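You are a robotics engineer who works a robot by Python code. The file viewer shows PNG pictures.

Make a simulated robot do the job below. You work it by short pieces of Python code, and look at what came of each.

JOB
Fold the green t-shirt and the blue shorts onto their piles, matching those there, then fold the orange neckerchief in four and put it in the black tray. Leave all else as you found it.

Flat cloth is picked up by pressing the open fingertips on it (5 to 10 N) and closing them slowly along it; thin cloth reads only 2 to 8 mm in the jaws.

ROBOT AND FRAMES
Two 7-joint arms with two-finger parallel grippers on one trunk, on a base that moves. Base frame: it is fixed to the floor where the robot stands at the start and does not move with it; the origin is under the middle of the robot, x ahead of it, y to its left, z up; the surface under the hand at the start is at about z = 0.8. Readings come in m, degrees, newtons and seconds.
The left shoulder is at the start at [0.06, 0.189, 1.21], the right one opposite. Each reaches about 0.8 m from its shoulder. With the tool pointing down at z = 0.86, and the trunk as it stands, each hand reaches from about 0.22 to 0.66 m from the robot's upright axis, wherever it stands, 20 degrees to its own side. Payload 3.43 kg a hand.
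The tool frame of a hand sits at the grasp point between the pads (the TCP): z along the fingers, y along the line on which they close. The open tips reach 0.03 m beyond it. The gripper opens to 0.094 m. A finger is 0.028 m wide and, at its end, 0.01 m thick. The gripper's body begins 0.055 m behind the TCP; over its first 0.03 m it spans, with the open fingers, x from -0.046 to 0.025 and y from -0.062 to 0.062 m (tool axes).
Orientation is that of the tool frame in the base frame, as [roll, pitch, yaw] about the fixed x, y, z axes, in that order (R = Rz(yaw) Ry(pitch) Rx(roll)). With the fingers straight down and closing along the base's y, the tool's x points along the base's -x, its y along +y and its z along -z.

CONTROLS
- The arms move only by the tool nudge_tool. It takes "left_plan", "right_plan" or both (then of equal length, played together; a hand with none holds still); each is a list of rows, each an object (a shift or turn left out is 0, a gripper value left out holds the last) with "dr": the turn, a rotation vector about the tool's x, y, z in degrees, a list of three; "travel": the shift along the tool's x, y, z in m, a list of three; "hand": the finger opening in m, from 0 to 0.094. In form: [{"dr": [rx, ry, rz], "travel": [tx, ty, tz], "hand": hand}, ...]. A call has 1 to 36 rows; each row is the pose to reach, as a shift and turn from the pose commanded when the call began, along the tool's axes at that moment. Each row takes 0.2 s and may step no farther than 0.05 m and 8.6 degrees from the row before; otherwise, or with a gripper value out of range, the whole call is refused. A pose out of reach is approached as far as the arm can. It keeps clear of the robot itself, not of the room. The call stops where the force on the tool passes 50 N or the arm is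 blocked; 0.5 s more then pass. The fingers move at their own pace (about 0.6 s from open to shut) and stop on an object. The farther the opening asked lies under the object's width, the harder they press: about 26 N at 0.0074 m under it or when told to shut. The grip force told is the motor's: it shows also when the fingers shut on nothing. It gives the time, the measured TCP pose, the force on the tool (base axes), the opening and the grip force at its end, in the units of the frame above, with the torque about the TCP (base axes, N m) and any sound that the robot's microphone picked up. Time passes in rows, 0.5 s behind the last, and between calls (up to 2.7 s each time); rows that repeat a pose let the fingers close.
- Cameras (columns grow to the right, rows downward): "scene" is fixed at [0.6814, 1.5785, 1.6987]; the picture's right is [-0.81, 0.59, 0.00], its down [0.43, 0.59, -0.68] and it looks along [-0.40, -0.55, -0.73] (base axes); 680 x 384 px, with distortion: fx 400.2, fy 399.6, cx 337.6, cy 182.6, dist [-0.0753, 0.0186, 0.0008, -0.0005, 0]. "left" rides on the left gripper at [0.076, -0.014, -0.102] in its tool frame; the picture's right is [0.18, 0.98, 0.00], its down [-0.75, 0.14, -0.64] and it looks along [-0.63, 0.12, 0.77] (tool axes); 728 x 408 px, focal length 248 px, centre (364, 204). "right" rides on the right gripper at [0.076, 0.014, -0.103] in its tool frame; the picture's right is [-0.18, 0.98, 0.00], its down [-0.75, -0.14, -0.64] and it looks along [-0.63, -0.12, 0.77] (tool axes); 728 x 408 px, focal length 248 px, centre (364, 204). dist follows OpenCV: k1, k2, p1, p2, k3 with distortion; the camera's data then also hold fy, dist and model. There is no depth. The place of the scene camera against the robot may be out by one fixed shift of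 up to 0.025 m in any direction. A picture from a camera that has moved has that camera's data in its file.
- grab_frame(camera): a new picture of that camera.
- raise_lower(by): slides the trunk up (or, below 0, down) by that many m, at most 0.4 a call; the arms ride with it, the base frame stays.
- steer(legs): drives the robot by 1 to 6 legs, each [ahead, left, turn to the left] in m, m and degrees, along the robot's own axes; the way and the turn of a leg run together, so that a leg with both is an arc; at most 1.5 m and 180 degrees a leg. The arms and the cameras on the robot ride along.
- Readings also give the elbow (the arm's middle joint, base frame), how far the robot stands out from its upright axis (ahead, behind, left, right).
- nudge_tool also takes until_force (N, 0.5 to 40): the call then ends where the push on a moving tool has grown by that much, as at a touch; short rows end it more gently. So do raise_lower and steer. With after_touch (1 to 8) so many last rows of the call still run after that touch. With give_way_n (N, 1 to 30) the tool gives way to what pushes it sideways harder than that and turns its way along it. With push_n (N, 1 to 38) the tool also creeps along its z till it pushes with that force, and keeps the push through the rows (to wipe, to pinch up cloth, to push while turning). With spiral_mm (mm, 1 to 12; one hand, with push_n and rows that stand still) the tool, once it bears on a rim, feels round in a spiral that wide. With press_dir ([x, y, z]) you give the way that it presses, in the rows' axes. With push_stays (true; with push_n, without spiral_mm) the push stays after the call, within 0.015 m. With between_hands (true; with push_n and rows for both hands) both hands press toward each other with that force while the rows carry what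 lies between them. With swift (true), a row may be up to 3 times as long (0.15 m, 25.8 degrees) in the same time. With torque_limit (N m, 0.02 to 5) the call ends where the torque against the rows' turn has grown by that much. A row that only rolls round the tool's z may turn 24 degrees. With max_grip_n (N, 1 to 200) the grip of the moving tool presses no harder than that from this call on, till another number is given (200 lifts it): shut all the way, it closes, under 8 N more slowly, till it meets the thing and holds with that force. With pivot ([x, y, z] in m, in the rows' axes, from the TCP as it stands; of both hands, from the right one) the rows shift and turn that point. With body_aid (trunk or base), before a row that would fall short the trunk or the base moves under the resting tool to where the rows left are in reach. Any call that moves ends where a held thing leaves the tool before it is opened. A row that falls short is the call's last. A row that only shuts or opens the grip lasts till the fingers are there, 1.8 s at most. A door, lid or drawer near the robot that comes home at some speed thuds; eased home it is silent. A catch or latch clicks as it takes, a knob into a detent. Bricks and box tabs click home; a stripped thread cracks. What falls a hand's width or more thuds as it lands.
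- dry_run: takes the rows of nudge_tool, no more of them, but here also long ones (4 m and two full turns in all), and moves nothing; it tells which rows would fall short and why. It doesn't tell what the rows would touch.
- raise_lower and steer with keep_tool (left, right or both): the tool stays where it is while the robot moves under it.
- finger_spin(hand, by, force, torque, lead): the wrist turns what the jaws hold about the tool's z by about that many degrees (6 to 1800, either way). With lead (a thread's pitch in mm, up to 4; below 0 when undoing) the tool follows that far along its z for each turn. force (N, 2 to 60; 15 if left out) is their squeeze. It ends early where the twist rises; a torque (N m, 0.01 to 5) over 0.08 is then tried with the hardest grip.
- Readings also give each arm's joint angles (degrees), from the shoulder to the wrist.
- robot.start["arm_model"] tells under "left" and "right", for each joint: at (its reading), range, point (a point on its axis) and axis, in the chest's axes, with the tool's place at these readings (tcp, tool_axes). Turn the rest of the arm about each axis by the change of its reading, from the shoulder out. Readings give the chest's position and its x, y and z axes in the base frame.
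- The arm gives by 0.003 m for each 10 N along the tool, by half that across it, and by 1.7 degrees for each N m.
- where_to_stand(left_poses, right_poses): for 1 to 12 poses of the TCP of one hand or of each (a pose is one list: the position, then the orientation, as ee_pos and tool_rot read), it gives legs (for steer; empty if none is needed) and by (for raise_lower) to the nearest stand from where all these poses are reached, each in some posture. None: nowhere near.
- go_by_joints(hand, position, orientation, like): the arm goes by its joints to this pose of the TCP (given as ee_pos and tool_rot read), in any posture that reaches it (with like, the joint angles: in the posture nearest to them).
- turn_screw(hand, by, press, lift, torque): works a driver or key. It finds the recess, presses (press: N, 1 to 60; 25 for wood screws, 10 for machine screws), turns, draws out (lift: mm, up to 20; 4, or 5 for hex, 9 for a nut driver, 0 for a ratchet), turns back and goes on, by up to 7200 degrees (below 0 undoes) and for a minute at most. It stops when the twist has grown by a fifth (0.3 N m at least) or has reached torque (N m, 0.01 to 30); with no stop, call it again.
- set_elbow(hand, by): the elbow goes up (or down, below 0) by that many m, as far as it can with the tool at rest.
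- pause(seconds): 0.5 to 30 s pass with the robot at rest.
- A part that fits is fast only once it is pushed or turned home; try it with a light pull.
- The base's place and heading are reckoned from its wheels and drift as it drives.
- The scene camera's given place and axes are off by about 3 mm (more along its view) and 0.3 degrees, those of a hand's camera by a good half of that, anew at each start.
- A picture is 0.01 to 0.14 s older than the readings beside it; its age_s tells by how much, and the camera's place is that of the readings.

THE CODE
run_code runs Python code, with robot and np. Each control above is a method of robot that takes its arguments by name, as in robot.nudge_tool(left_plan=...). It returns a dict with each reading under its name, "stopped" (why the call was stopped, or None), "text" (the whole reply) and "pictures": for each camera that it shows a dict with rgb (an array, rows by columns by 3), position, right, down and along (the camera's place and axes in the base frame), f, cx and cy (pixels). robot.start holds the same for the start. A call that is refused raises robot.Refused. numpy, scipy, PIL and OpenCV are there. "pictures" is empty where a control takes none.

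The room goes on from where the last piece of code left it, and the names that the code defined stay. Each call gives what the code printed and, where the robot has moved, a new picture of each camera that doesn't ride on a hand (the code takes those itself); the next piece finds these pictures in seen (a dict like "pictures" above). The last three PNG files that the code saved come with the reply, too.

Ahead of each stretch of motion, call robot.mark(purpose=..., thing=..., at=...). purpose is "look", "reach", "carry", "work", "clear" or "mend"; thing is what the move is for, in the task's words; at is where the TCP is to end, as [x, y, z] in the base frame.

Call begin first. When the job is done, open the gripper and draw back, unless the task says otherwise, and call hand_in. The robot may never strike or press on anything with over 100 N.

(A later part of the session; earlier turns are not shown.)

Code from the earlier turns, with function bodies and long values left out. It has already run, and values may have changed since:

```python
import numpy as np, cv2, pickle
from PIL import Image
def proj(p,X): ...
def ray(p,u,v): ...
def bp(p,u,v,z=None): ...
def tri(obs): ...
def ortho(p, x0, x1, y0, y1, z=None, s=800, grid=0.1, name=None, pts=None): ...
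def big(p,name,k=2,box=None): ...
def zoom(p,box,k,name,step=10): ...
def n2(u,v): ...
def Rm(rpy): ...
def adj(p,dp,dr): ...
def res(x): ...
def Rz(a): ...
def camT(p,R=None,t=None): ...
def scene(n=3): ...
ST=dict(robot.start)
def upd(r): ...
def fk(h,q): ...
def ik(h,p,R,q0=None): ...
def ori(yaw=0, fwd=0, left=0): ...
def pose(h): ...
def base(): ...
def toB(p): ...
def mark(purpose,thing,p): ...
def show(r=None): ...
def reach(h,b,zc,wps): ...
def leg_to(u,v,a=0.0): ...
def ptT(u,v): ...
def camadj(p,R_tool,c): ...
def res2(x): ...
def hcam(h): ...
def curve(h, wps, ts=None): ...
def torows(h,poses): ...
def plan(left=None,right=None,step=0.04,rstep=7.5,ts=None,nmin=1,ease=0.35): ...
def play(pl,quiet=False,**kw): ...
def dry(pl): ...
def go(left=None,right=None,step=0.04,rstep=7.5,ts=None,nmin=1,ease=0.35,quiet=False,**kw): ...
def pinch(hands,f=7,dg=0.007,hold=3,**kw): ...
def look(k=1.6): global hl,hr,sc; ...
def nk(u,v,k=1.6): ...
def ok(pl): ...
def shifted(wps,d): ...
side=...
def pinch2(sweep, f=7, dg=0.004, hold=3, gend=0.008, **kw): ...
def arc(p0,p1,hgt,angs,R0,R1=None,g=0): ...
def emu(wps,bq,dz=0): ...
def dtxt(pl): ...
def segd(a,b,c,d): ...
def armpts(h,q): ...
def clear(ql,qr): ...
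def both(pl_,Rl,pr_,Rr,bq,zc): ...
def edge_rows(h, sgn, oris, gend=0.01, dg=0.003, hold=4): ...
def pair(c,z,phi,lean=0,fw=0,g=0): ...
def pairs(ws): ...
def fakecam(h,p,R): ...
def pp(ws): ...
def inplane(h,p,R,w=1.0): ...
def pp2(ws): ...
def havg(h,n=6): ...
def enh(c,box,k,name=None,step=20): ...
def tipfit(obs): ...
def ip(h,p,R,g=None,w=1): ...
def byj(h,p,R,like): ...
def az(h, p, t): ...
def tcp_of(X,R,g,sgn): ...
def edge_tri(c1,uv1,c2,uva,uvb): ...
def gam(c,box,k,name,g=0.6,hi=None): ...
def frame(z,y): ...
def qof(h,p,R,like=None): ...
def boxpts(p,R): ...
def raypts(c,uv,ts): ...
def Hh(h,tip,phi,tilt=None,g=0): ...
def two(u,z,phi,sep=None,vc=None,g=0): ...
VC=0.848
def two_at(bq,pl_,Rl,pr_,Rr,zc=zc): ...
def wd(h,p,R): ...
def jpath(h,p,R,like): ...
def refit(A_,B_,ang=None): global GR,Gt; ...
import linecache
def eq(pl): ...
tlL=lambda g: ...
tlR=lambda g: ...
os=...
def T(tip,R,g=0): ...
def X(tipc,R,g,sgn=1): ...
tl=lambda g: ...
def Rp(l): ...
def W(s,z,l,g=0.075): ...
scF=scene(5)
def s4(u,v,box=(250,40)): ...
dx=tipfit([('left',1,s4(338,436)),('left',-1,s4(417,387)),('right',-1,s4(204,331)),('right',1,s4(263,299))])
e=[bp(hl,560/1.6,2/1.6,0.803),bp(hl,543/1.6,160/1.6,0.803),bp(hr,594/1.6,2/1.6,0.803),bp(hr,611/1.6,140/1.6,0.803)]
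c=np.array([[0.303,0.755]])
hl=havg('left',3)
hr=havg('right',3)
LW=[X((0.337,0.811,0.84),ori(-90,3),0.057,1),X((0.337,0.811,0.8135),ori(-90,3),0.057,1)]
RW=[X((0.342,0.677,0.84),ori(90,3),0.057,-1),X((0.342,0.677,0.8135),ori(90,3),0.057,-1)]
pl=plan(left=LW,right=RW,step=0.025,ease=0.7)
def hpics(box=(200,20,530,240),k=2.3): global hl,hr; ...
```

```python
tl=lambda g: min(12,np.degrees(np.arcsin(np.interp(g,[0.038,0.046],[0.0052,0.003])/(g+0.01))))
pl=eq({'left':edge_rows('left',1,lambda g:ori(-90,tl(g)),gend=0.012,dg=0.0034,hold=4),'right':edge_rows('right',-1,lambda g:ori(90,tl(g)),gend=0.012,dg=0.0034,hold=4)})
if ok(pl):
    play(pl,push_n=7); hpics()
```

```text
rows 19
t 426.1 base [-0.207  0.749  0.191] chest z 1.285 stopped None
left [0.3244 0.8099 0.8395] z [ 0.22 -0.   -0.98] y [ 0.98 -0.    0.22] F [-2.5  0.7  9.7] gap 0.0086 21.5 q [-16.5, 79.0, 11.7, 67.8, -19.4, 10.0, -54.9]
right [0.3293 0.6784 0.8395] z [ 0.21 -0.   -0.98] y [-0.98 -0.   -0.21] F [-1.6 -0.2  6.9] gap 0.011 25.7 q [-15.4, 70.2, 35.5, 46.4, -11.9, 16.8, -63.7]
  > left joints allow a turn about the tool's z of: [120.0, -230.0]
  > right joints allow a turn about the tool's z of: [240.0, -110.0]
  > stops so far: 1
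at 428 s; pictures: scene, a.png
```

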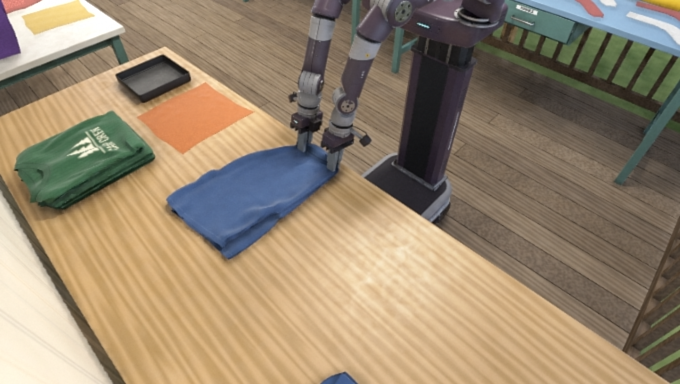

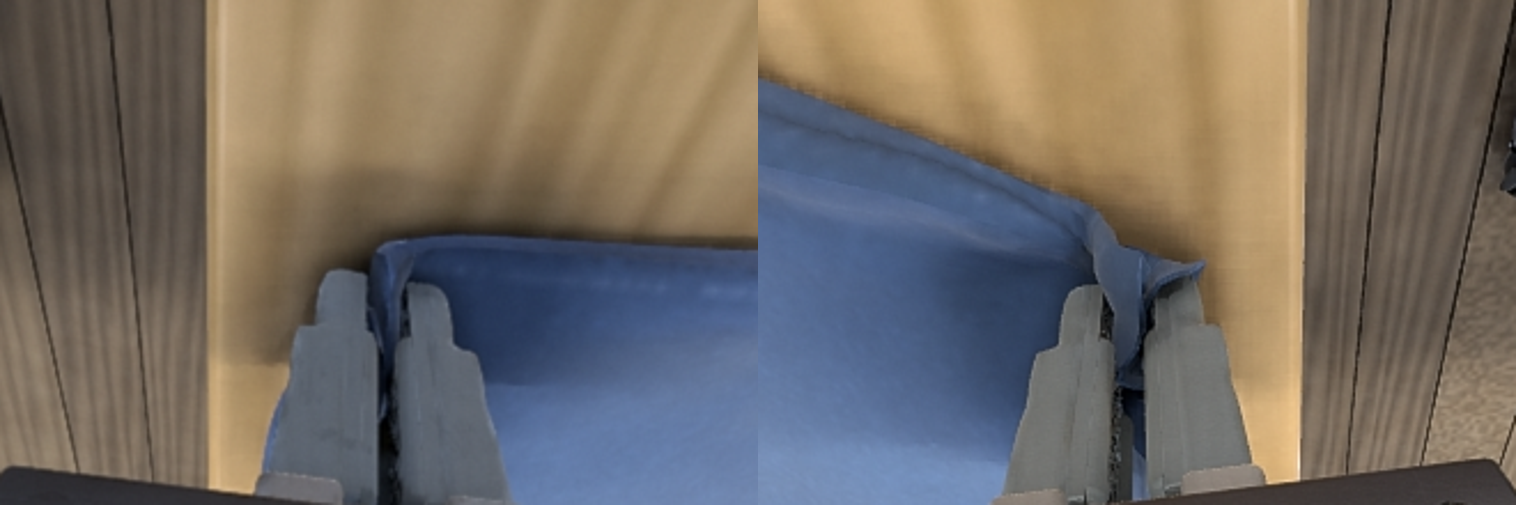

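```python
def pairT(u,z,f,dv=0.0,g=0): return T((u-0.002,0.810+dv,z),ori(-90,f),g),T((u+0.002,0.678+dv,z),ori(90,f),g)
Ws=[pairT(0.352,0.875,11),pairT(0.405,0.955,9,0.003)]
mark('work','blue shorts, cross fold',(0.78,0.83,0.855))
pl=plan(left=[w[0] for w in Ws],right=[w[1] for w in Ws],step=0.03)
if ok(pl):
    play(pl)
    sc=scene(2); big(sc,'s.png',4,(150,60,410,280))
    if min(ST['left_finger_gap'],ST['right_finger_gap'])>0.005:
        b=base(); r=upd(robot.steer(legs=[leg_to(b[0]+0.29,b[1]+0.012,b[2])]))
        b=base(); r=upd(robot.steer(legs=[leg_to(0.265,b[1],b[2])],keep_tool='both')); show(r)
        hl=havg('left',2); hr=havg('right',2); big(hl,'l.png',1.6); big(hr,'r.png',1.6)
```

```text
rows 8
t 431.4 base [-0.207  0.749  0.191] chest z 1.2851 stopped None
left [0.3991 0.813  0.9807] z [ 0.15  0.01 -0.99] y [0.99 0.   0.15] F [-0.5 -0.4  0. ] gap 0.0073 18.0 q [-13.8, 71.5, 0.2, 63.3, -4.2, 36.6, -73.0]
right [0.4023 0.6801 0.9817] z [ 0.16  0.   -0.99] y [-0.99 -0.   -0.16] F [ 0.1  0.5 -1. ] gap 0.0079 20.7 q [-13.2, 61.9, 23.3, 46.1, -3.3, 39.4, -74.6]
  > left joints allow a turn about the tool's z of: [100.0, -240.0]
  > right joints allow a turn about the tool's z of: [240.0, -90.0]
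  > stops so far: 1
t 438.8 base [0.264 0.76  0.491] chest z 1.2851 stopped None
left [0.6893 0.8269 0.9813] z [ 0.15  0.01 -0.99] y [0.99 0.01 0.15] F [-0.5 -0.9 -0.4] gap 0.0073 18.1 q [-20.9, 37.5, 30.2, 98.5, -32.4, 6.7, -37.0]
right [0.6938 0.6937 0.9814] z [ 0.16  0.01 -0.99] y [-0.99 -0.01 -0.16] F [-0.2  0.9 -1.1] gap 0.0079 20.2 q [-19.6, 26.2, 51.1, 83.6, -15.1, 10.9, -55.9]
  > stops so far: 1
at 439 s; pictures: scene, s.png, l.png, r.png
```

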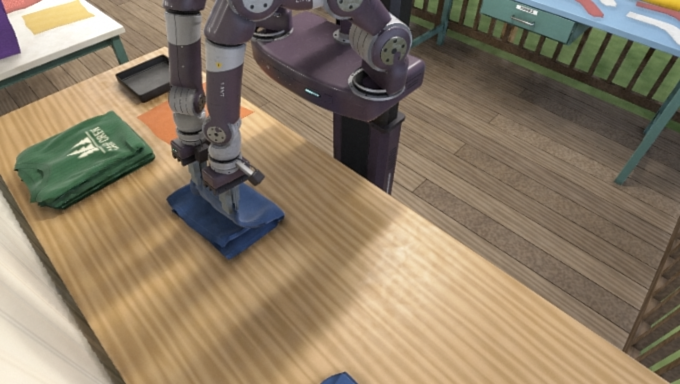

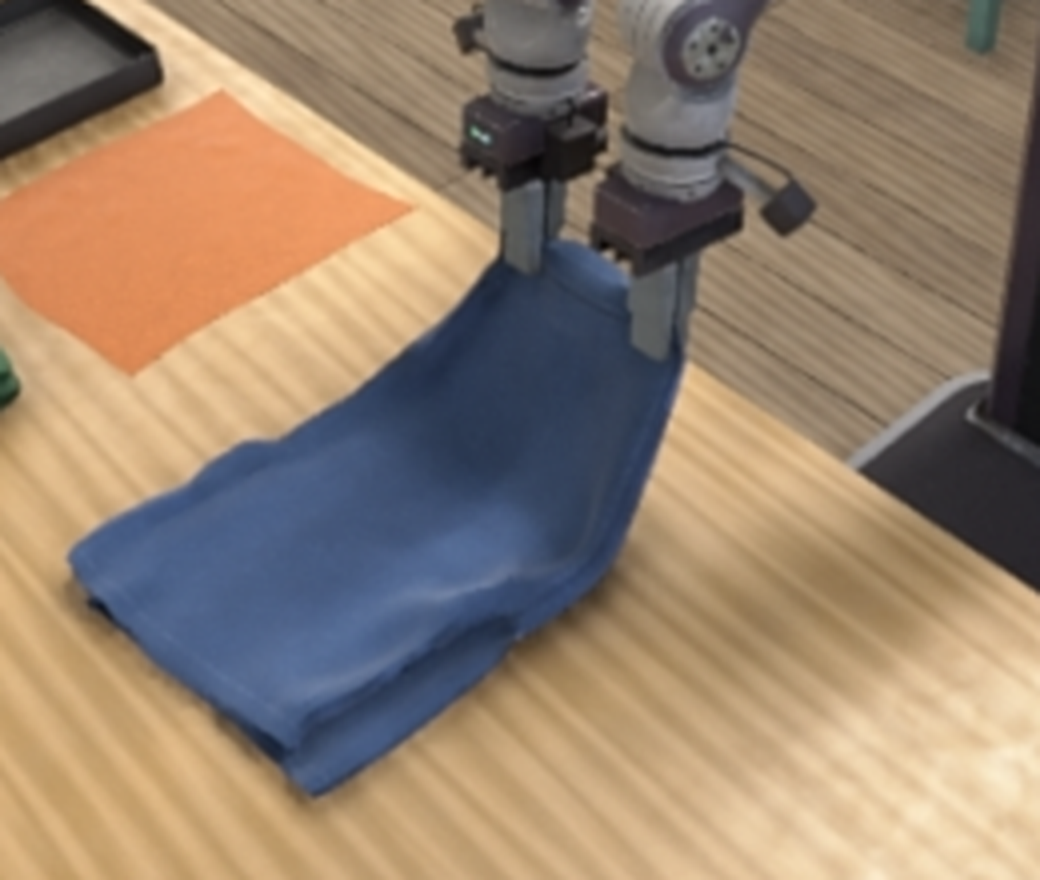

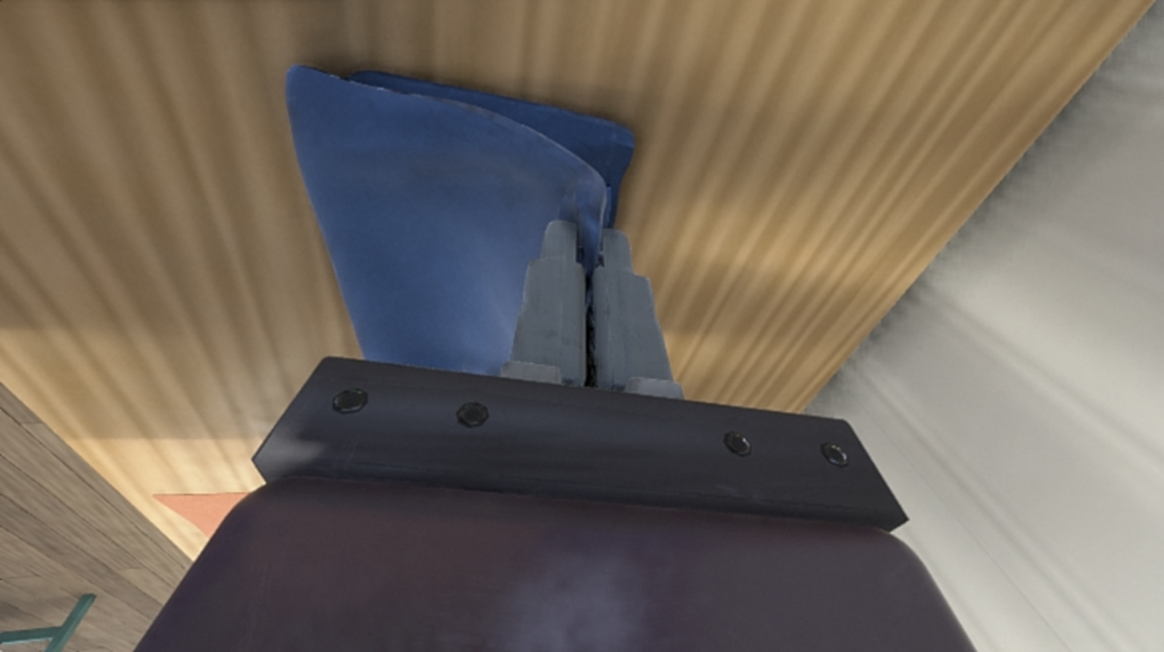

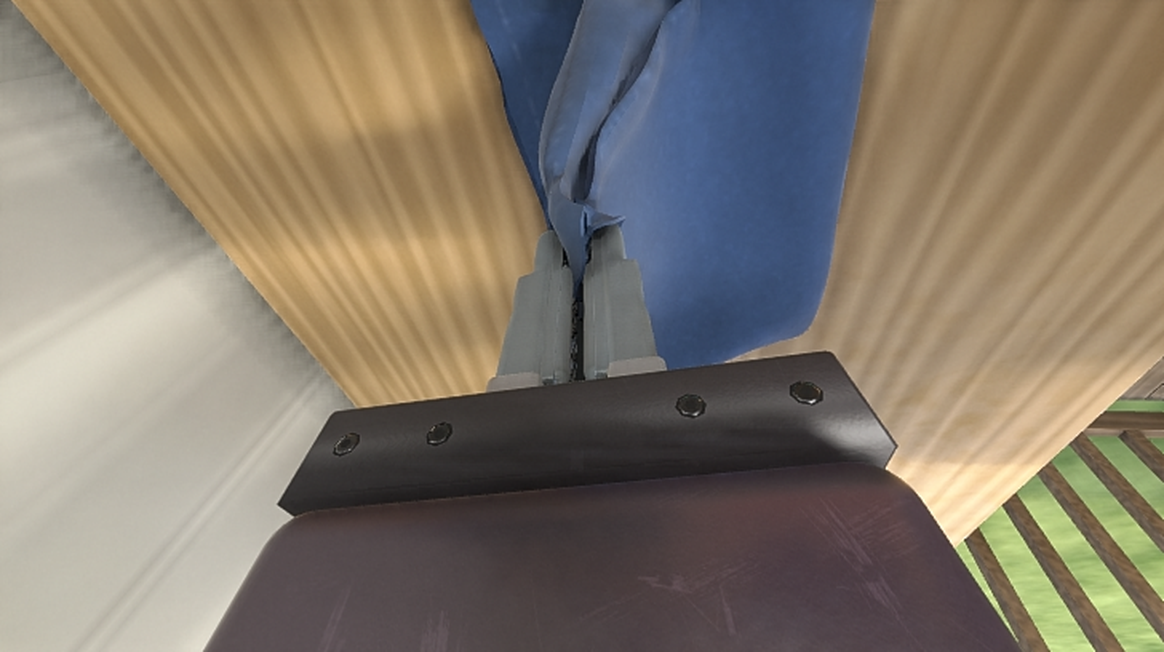

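```python
print('hem inner',bp(hl,636/1.6,137/1.6,0.809),bp(scF,228.5,258,0.809))
print('fold L',bp(hl,287/1.6,90/1.6,0.826),bp(hl,340/1.6,290/1.6,0.826),'fold R',bp(hr,874/1.6,10/1.6,0.826),bp(hr,832/1.6,250/1.6,0.826))
sc=scene(3); print(bp(sc,284.5,217,0.826)); big(sc,'s.png',5,(150,140,310,270))
```

```text
hem inner [0.75207653 0.83926982 0.809     ] [0.75126531 0.84130396 0.809     ]
fold L [0.55605274 0.83659152 0.826     ] [0.55918996 0.71030915 0.826     ] fold R [0.57087583 0.6467563  0.826     ] [0.56261569 0.77532418 0.826     ]
[0.57036782 0.85568198 0.826     ]
at 439 s; pictures: s.png
```

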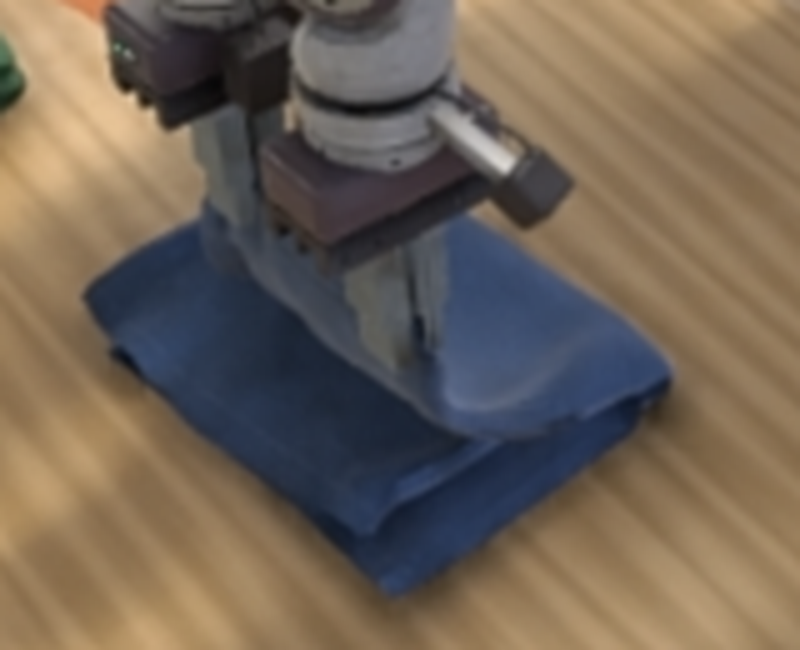

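```python
Ws=[pairT(0.745,0.90,0,0.016),pairT(0.773,0.824,-12,0.016)]
pl=plan(left=[w[0] for w in Ws],right=[w[1] for w in Ws],step=0.025,rstep=4)
if ok(pl):
    play(pl)
    def pairX(u,z,f,g,dv=0.016): return X((u-0.002,0.810+dv,z),ori(-90,f),g,-1),X((u+0.002,0.678+dv,z),ori(90,f),g,1)
    Ws=[pairX(0.768,0.821,-6,0.028),pairX(0.82,0.8145,4,0.03),pairX(0.832,0.85,6,0.035),pairX(0.78,0.92,4,0.05)]
    pL,RL=pose('left'); pR,RR=pose('right')
    pl=plan(left=[w[0] for w in Ws],right=[w[1] for w in Ws],step=0.028,rstep=4,ts=[0.2,0.55,0.73,1],ease=0.1)
    pl={'left':[(pL,RL,0.025)]+[(p,R,max(g,0.027)) for p,R,g in pl['left']],'right':[(pR,RR,0.025)]+[(p,R,max(g,0.027)) for p,R,g in pl['right']]}
    mark('clear','blue shorts',Ws[-1][0][0])
    if ok(pl): play(pl)
    hl=havg('left',2); hr=havg('right',2); sc=scene(3); big(hl,'l.png',1.6); big(hr,'r.png',1.6); big(sc,'s.png',5,(140,140,310,285))
```

```text
rows 9
t 441.2 base [0.264 0.76  0.491] chest z 1.2852 stopped None
left [0.7768 0.8261 0.8535] z [-0.21  0.   -0.98] y [ 0.98 -0.   -0.21] F [ 0.2 -0.   0.7] gap 0.007 18.3 q [-14.5, 90.6, -1.5, 54.3, 3.8, 48.2, -78.8]
right [0.781  0.695  0.8539] z [-0.21  0.   -0.98] y [-0.98 -0.    0.21] F [-0.6  0.1  3. ] gap 0.0079 20.3 q [-13.5, 83.6, 17.8, 37.7, 3.7, 52.5, -78.7]
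  > left joints allow a turn about the tool's z of: [90.0, -250.0]
  > right joints allow a turn about the tool's z of: [250.0, -90.0]
  > stops so far: 1
rows 14
t 445.5 base [0.264 0.76  0.491] chest z 1.2851 stopped None
left [0.8003 0.8255 0.9517] z [ 0.07  0.   -1.  ] y [ 1.   -0.    0.07] F [ 0.   0.1 -0.1] gap 0.0504 0.2 q [-15.6, 65.1, 6.0, 77.7, -2.6, 27.3, -72.6]
right [0.8041 0.6931 0.9511] z [ 0.07 -0.   -1.  ] y [-1.    0.   -0.07] F [-0.  -0.1 -0.4] gap 0.0504 0.1 q [-14.4, 53.8, 32.0, 58.4, -2.2, 31.7, -73.2]
  > left joints allow a turn about the tool's z of: [100.0, -240.0]
  > right joints allow a turn about the tool's z of: [240.0, -100.0]
  > stops so far: 1
at 445 s; pictures: scene, l.png, r.png, s.png
```

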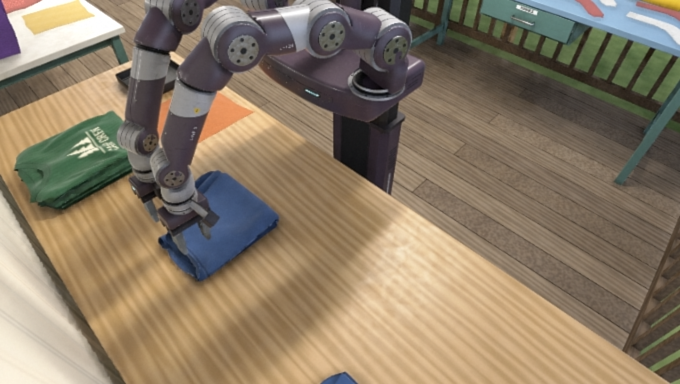

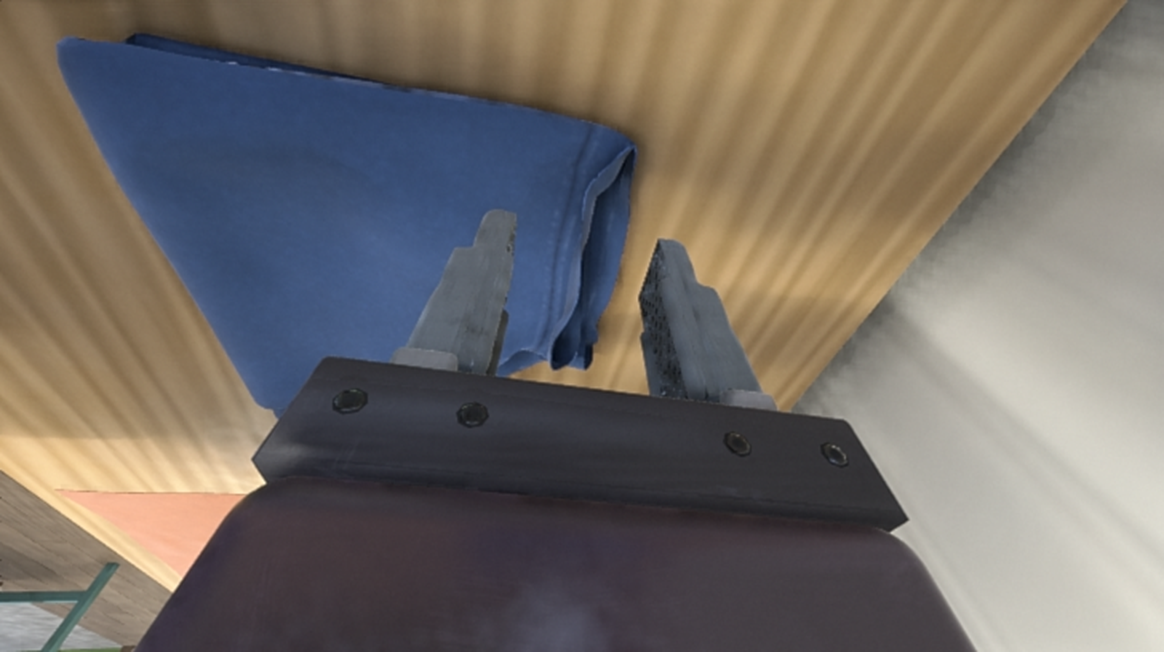

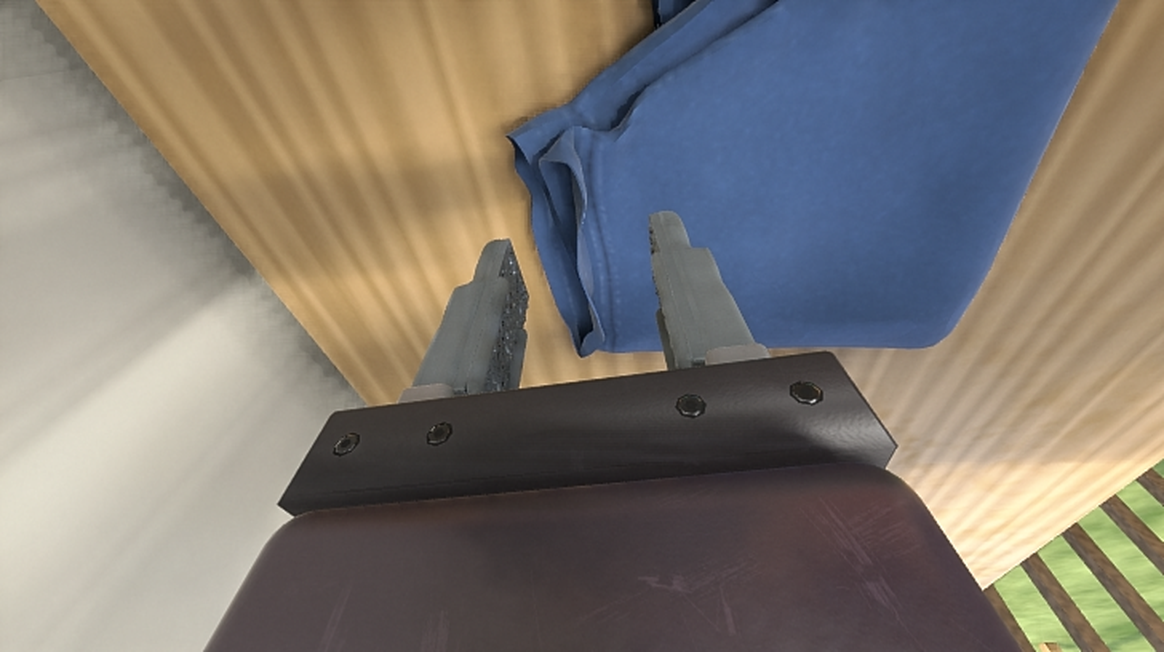

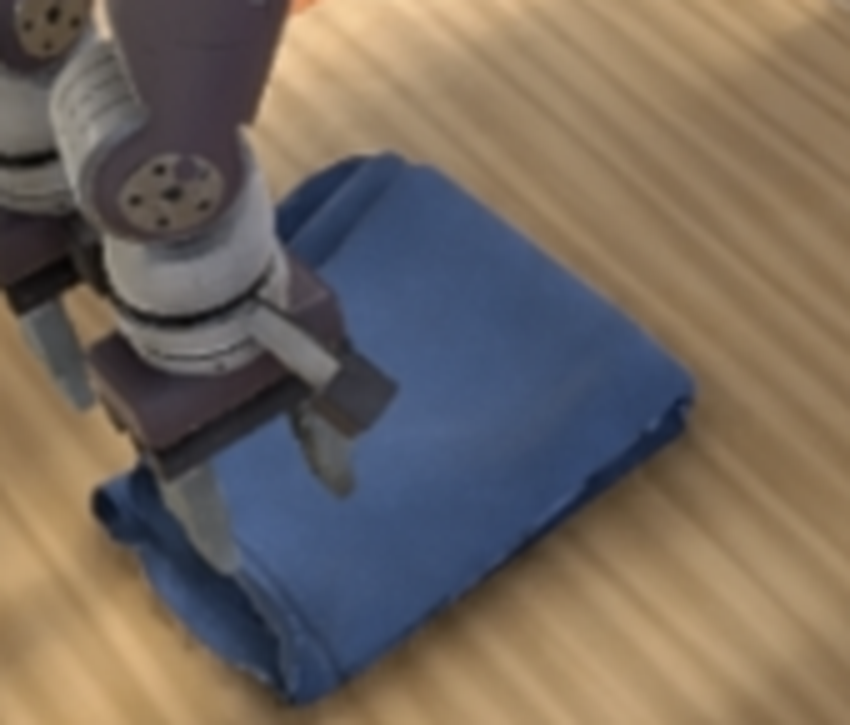

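```python
ortho(hl,0.5,0.88,0.52,0.9,z=0.83,s=1800,grid=0.05,name='a.png'); ortho(sc,0.5,0.88,0.52,0.9,z=0.825,s=1800,grid=0.05,name='b.png'); side([Image.open('a.png'),Image.open('b.png')],'a.png'); os.remove('b.png')
print('fold corner',tri([(hl,60/1.6,42/1.6),(hr,945/1.6,340/1.6)]))
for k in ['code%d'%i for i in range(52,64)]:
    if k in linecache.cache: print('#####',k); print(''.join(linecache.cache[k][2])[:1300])
```

```text
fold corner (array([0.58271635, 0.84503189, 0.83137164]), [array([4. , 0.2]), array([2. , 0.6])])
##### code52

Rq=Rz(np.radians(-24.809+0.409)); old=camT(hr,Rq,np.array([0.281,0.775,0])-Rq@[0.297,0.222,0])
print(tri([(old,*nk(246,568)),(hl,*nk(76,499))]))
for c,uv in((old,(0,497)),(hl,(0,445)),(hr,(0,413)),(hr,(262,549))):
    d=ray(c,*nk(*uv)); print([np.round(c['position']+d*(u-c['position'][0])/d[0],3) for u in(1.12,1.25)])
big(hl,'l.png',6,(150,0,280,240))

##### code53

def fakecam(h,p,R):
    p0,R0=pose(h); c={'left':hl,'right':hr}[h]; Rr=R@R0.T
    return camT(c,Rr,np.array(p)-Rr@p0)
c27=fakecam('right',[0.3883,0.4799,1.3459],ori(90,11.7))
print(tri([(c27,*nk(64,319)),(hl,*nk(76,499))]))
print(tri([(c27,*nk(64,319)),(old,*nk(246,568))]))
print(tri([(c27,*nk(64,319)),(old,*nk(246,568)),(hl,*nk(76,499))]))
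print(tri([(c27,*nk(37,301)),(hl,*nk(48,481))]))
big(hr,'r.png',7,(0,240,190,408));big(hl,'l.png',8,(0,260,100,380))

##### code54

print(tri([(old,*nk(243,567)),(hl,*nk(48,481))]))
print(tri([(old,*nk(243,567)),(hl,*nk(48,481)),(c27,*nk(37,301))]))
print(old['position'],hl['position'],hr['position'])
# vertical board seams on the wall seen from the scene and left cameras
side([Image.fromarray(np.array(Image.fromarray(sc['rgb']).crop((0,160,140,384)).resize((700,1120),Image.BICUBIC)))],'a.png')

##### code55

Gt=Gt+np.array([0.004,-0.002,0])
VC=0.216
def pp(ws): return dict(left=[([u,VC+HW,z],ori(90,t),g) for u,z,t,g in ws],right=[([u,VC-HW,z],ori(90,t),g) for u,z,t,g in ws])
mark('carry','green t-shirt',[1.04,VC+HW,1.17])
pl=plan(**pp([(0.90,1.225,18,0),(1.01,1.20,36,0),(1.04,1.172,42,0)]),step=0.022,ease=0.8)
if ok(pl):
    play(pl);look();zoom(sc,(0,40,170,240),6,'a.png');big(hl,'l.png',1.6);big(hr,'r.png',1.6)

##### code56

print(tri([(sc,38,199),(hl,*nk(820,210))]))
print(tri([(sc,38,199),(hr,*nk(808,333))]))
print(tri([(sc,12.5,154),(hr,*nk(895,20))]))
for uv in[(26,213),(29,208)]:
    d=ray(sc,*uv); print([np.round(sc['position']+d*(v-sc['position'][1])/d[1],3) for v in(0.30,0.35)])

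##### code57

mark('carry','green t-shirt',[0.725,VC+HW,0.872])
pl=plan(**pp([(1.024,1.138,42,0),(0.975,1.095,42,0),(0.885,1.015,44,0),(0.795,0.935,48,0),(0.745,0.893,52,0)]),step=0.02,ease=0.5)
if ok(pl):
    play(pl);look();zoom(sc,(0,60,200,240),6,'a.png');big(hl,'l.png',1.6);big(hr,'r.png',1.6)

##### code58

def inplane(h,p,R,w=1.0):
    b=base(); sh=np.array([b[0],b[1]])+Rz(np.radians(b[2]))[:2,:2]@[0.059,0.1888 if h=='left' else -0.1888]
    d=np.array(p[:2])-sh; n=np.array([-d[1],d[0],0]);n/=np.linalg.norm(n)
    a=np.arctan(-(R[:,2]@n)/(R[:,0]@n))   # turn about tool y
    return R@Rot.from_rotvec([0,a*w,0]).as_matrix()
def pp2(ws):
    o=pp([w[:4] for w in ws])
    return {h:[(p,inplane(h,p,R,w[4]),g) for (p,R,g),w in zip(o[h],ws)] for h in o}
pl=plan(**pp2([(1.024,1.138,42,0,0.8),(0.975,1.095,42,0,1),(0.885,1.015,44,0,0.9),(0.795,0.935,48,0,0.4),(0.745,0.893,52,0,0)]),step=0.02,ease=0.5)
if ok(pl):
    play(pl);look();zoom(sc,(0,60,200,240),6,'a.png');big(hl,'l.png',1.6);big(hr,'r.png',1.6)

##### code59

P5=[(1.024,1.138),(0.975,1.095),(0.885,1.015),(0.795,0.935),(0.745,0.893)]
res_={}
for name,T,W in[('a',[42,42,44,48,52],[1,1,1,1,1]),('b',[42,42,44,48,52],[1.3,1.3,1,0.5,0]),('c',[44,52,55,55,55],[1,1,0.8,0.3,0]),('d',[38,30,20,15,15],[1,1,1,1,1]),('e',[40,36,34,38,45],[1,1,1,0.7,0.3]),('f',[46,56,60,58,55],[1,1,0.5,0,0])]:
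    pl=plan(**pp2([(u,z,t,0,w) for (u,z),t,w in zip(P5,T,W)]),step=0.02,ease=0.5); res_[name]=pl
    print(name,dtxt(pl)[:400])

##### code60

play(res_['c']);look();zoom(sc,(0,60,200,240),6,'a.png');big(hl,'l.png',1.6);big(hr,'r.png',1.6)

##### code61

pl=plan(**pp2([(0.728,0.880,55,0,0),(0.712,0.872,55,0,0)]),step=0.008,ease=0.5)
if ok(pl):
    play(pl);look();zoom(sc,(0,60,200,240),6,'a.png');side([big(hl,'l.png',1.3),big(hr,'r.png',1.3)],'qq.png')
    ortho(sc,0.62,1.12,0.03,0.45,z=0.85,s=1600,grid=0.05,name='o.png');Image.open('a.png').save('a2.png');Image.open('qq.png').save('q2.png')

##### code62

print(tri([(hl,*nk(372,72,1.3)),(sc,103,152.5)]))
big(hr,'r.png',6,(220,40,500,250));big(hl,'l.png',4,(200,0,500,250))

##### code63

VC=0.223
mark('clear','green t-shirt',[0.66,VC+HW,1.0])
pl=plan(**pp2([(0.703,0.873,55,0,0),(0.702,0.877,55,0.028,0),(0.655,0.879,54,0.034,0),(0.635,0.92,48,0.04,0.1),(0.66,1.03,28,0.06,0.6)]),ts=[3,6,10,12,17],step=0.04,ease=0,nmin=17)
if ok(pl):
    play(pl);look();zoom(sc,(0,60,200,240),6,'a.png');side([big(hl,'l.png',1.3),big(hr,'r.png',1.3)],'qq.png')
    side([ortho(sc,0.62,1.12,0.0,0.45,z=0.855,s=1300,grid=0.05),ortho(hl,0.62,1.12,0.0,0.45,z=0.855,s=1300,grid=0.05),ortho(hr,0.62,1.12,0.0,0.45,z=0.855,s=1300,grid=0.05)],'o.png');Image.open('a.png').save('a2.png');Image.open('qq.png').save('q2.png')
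at 445 s; pictures: a.png
```

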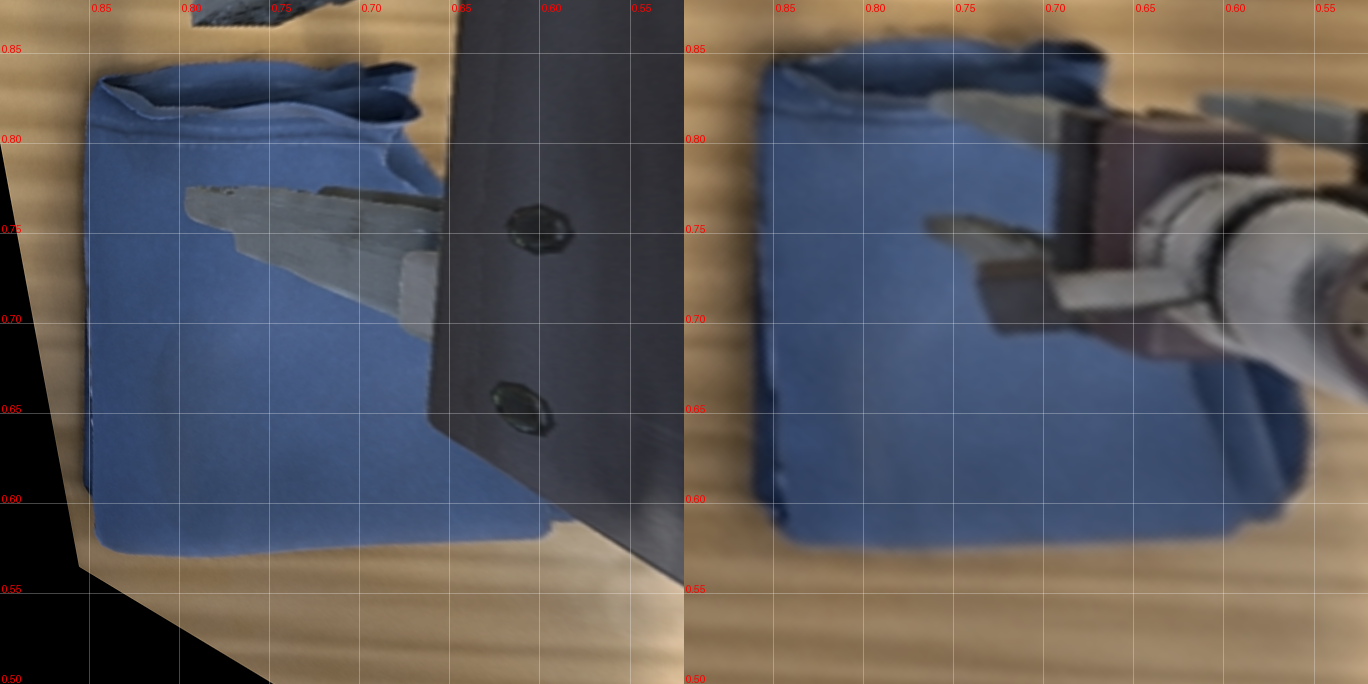

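```python
BQ=(0.055,0.722,0.2)
mark('reach','blue shorts, folded',(0.595,0.822,0.845))
r=upd(robot.steer(legs=[leg_to(*BQ)])); show(r)
pl=plan(left=[(np.array([0.585,0.822,0.915]),ori(-90,9),0.06)],right=[(np.array([0.592,0.622,0.915]),ori(90,9),0.06)],step=0.03)
if ok(pl): play(pl)
hl=havg('left',3); hr=havg('right',3); sc=scene(4)
side([ortho(hl,0.53,0.68,0.7,0.88,z=0.822,s=4000,grid=0.025),ortho(hr,0.53,0.68,0.53,0.71,z=0.822,s=4000,grid=0.025)],'a.png'); big(hr,'r.png',1.6); big(sc,'s.png',4,(140,80,340,290))
```

```text
t 447.3 base [ 0.058  0.718 -0.009] chest z 1.285 stopped None
left [0.5961 0.7842 0.9491] z [ 0.07  0.   -1.  ] y [ 1.   -0.01  0.07] F [-0.4  0.7  0.2] gap 0.0504 0.1 q [-15.4, 65.4, 5.8, 77.3, -2.5, 27.5, -72.8]
right [0.5988 0.6515 0.9489] z [ 0.07 -0.   -1.  ] y [-1.    0.01 -0.07] F [-0.3 -0.4 -0.4] gap 0.0504 0.1 q [-14.4, 54.1, 31.8, 58.1, -2.2, 31.9, -73.3]
  > stops so far: 1
rows 2
t 448.8 base [ 0.058  0.718 -0.009] chest z 1.285 stopped None
left [0.5833 0.8222 0.9156] z [ 0.16 -0.   -0.99] y [ 0.99 -0.    0.16] F [-0.5  0.2  0.2] gap 0.0603 0.0 q [-11.6, 64.8, 11.1, 82.2, -8.4, 12.7, -70.3]
right [0.591  0.6208 0.9158] z [ 0.16 -0.   -0.99] y [-0.99 -0.   -0.16] F [-0.3 -0.4 -0.5] gap 0.0603 0.2 q [-11.4, 54.1, 37.0, 60.3, -5.7, 19.4, -73.4]
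  > left joints allow a turn about the tool's z of: [100.0, -240.0]
  > right joints allow a turn about the tool's z of: [240.0, -100.0]
  > stops so far: 1
at 449 s; pictures: scene, a.png, r.png, s.png
```

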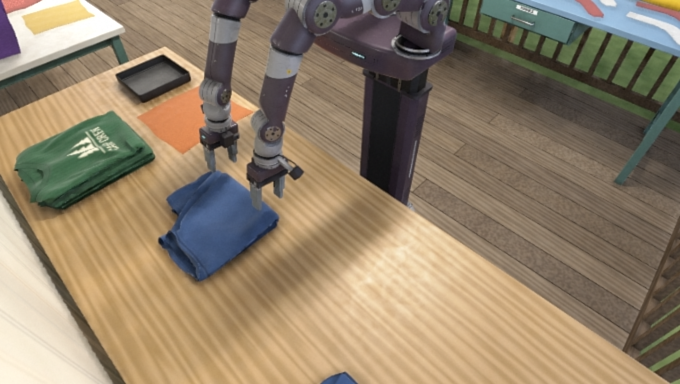

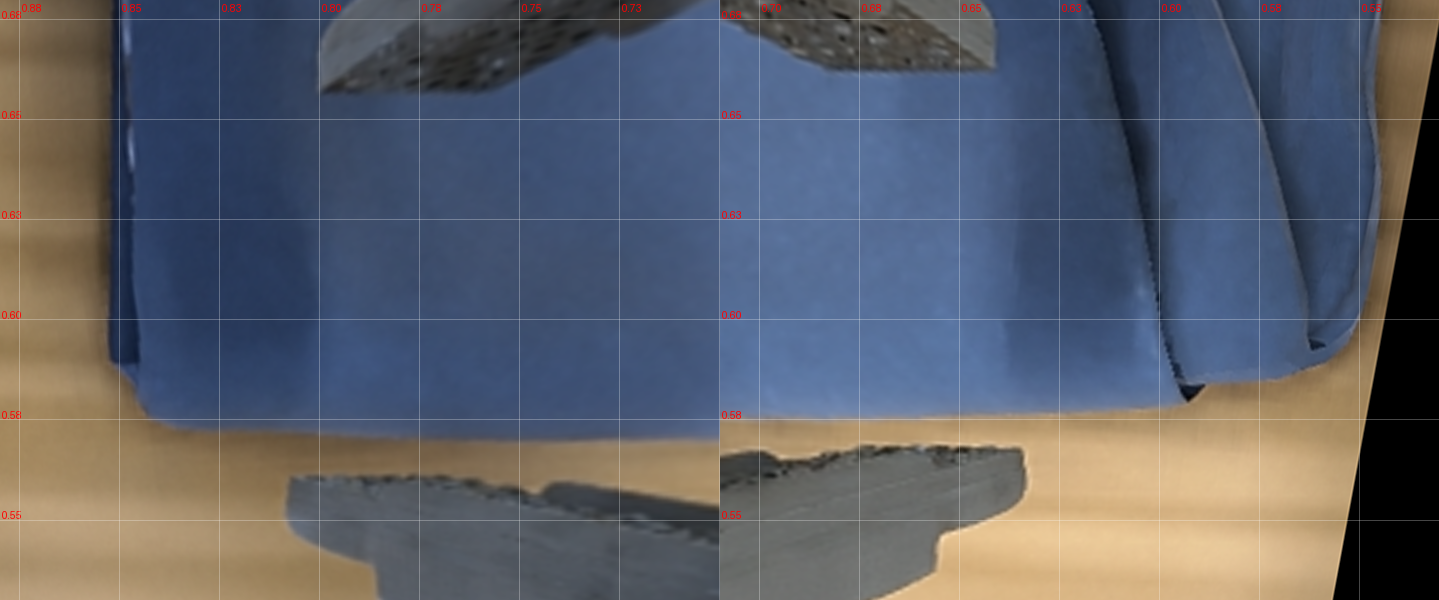

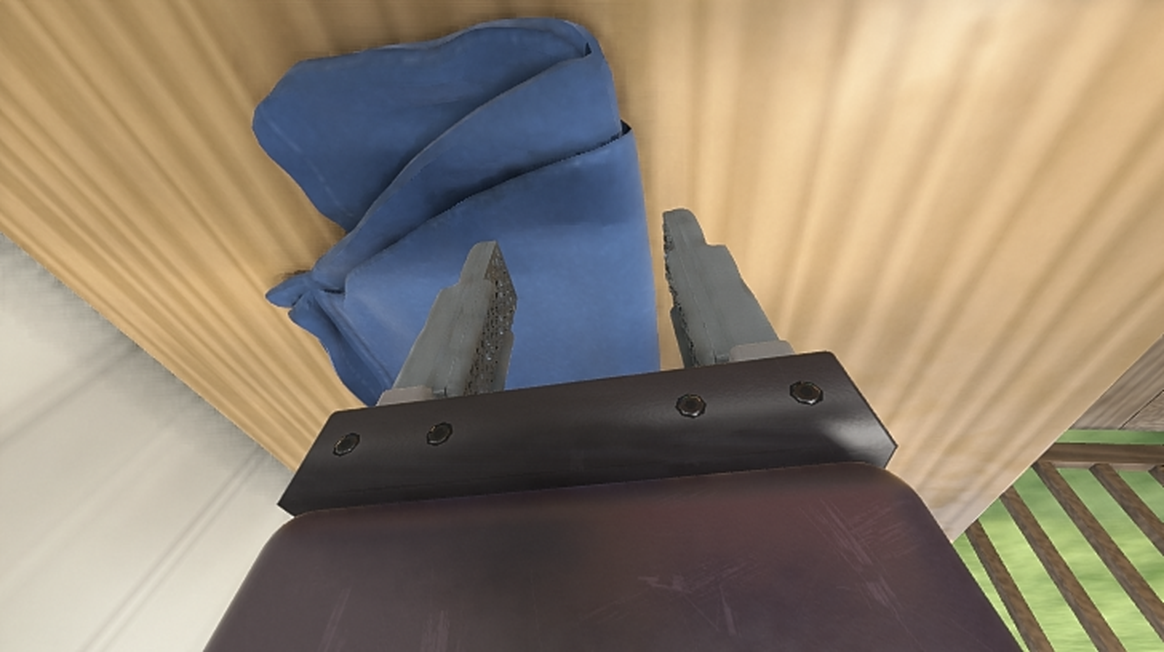

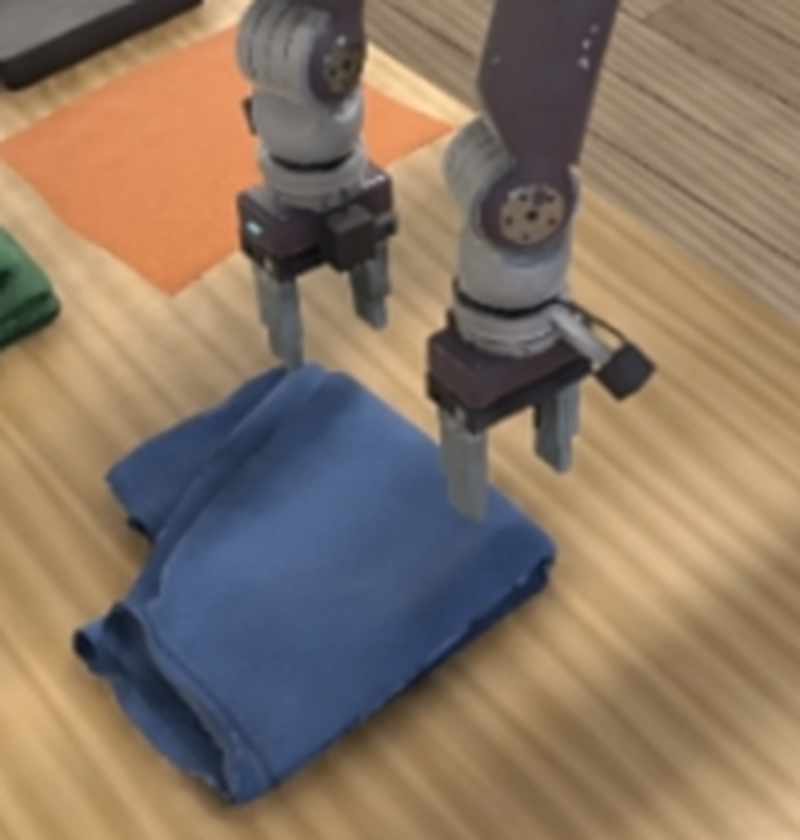

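```python
LW=[X((0.6245,0.82,0.845),ori(-90,7.5),0.058,1),X((0.6245,0.82,0.817),ori(-90,7.5),0.058,1)]
RW=[X((0.630,0.618,0.845),ori(90,7.5),0.058,-1),X((0.630,0.618,0.817),ori(90,7.5),0.058,-1)]
pl=plan(left=LW,right=RW,step=0.025,ease=0.7)
if ok(pl):
    play(pl); hpics()
```

```text
rows 5
t 450.6 base [ 0.058  0.718 -0.009] chest z 1.285 stopped None
left [0.5914 0.8202 0.8438] z [ 0.13  0.   -0.99] y [ 0.99 -0.    0.13] F [-0.3  0.2  0.7] gap 0.0574 0.0 q [-11.5, 79.5, 8.9, 68.5, -5.8, 15.7, -73.1]
right [0.597  0.619  0.8433] z [ 0.13 -0.   -0.99] y [-0.99 -0.   -0.13] F [-0.1 -0.6  0. ] gap 0.0572 0.1 q [-10.9, 71.0, 31.6, 48.5, -4.1, 21.4, -75.5]
  > left joints allow a turn about the tool's z of: [100.0, -240.0]
  > right joints allow a turn about the tool's z of: [250.0, -90.0]
  > stops so far: 1
at 451 s; pictures: scene, a.png
```

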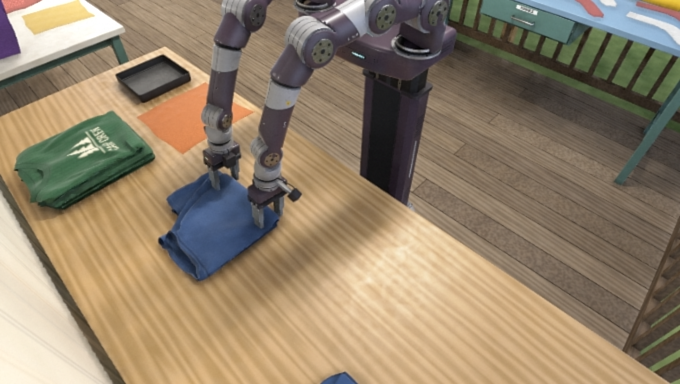

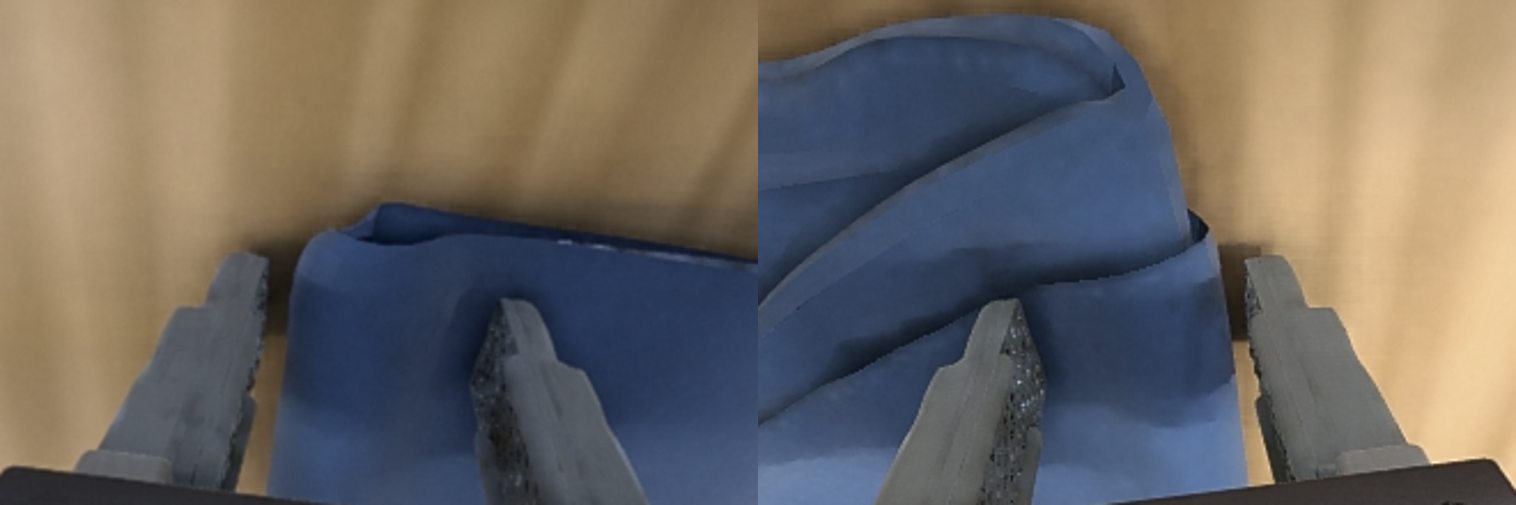

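```python
for cap in (15,13,11):
    tl=lambda g: min(cap,max(7.5,np.degrees(np.arcsin(0.0085/(g+0.01)))))
    pl=eq({'left':edge_rows('left',1,lambda g:ori(-90,tl(g)),gend=0.014,dg=0.0034,hold=4),'right':edge_rows('right',-1,lambda g:ori(90,tl(g)),gend=0.014,dg=0.0034,hold=4)})
    if ok(pl):
        print(cap); play(pl,push_n=8); hpics(); break
```

```text
15
rows 19
t 455.1 base [ 0.058  0.718 -0.009] chest z 1.2853 stopped None
left [0.6107 0.8204 0.8382] z [ 0.26 -0.01 -0.96] y [0.96 0.   0.26] F [-2.4 -1.5  6.8] gap 0.0106 24.4 q [-11.5, 79.5, 12.7, 65.6, -21.0, 7.6, -57.8]
right [0.6149 0.6189 0.8402] z [ 0.27  0.01 -0.96] y [-0.96 -0.   -0.27] F [-2.5  1.   8.7] gap 0.0121 24.2 q [-10.7, 71.1, 34.0, 47.2, -10.4, 12.6, -69.7]
  > left joints allow a turn about the tool's z of: [120.0, -240.0]
  > right joints allow a turn about the tool's z of: [240.0, -110.0]
  > stops so far: 1
at 455 s; pictures: scene, a.png
```

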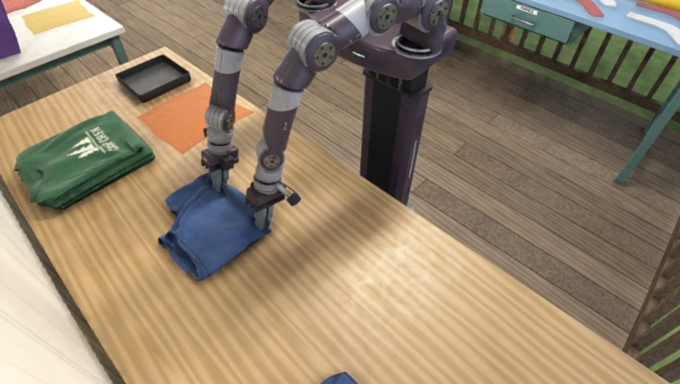

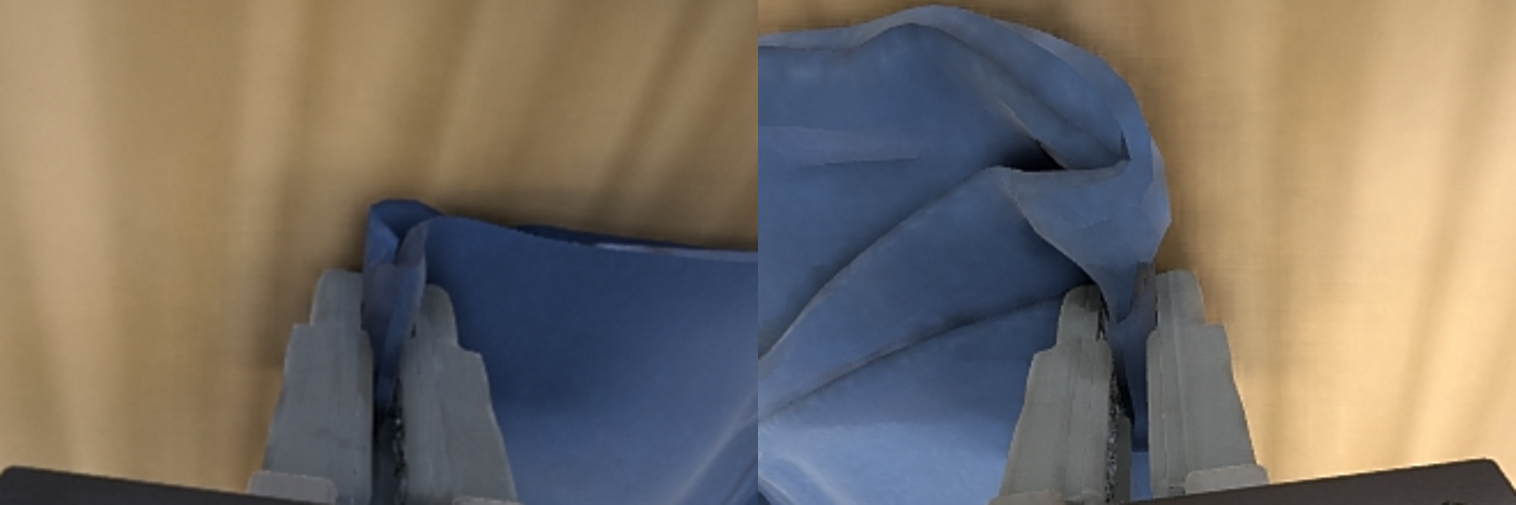

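```python
def pairC(u,z,f,vc=None,hw=0.1012,g=0,sk=0.0025):
    vc=VC if vc is None else vc
    return T((u-sk,vc+hw,z),ori(-90,f),g),T((u+sk,vc-hw,z),ori(90,f),g)
VC=0.7196
Ws=[pairC(0.635,0.89,14),pairC(0.68,1.01,18),pairC(0.70,1.12,22)]
pl=plan(left=[w[0] for w in Ws],right=[w[1] for w in Ws],step=0.03)
mark('carry','blue shorts, folded',(0.82,1.515,0.87))
if ok(pl): play(pl)
hl=havg('left',2); hr=havg('right',2); sc=scene(2); big(hl,'l.png',1.4); big(hr,'r.png',1.4); big(sc,'s.png',4,(100,60,340,290))
```

```text
rows 15
t 459.3 base [ 0.058  0.718 -0.009] chest z 1.285 stopped None
left [0.687  0.8183 1.1447] z [ 0.37  0.01 -0.93] y [ 0.93 -0.    0.37] F [-0.6 -0.1 -1.1] gap 0.0099 23.1 q [-10.8, 47.9, 1.3, 77.2, -8.2, 32.6, -72.9]
right [0.6933 0.6192 1.1438] z [ 0.36 -0.01 -0.93] y [-0.93  0.   -0.36] F [ 0.3 -0.2 -1.5] gap 0.0108 20.0 q [-10.0, 39.0, 23.9, 59.1, -6.5, 37.0, -75.4]
  > left joints allow a turn about the tool's z of: [100.0, -240.0]
  > right joints allow a turn about the tool's z of: [240.0, -90.0]
  > stops so far: 1
at 462 s; pictures: scene, l.png, r.png, s.png
```

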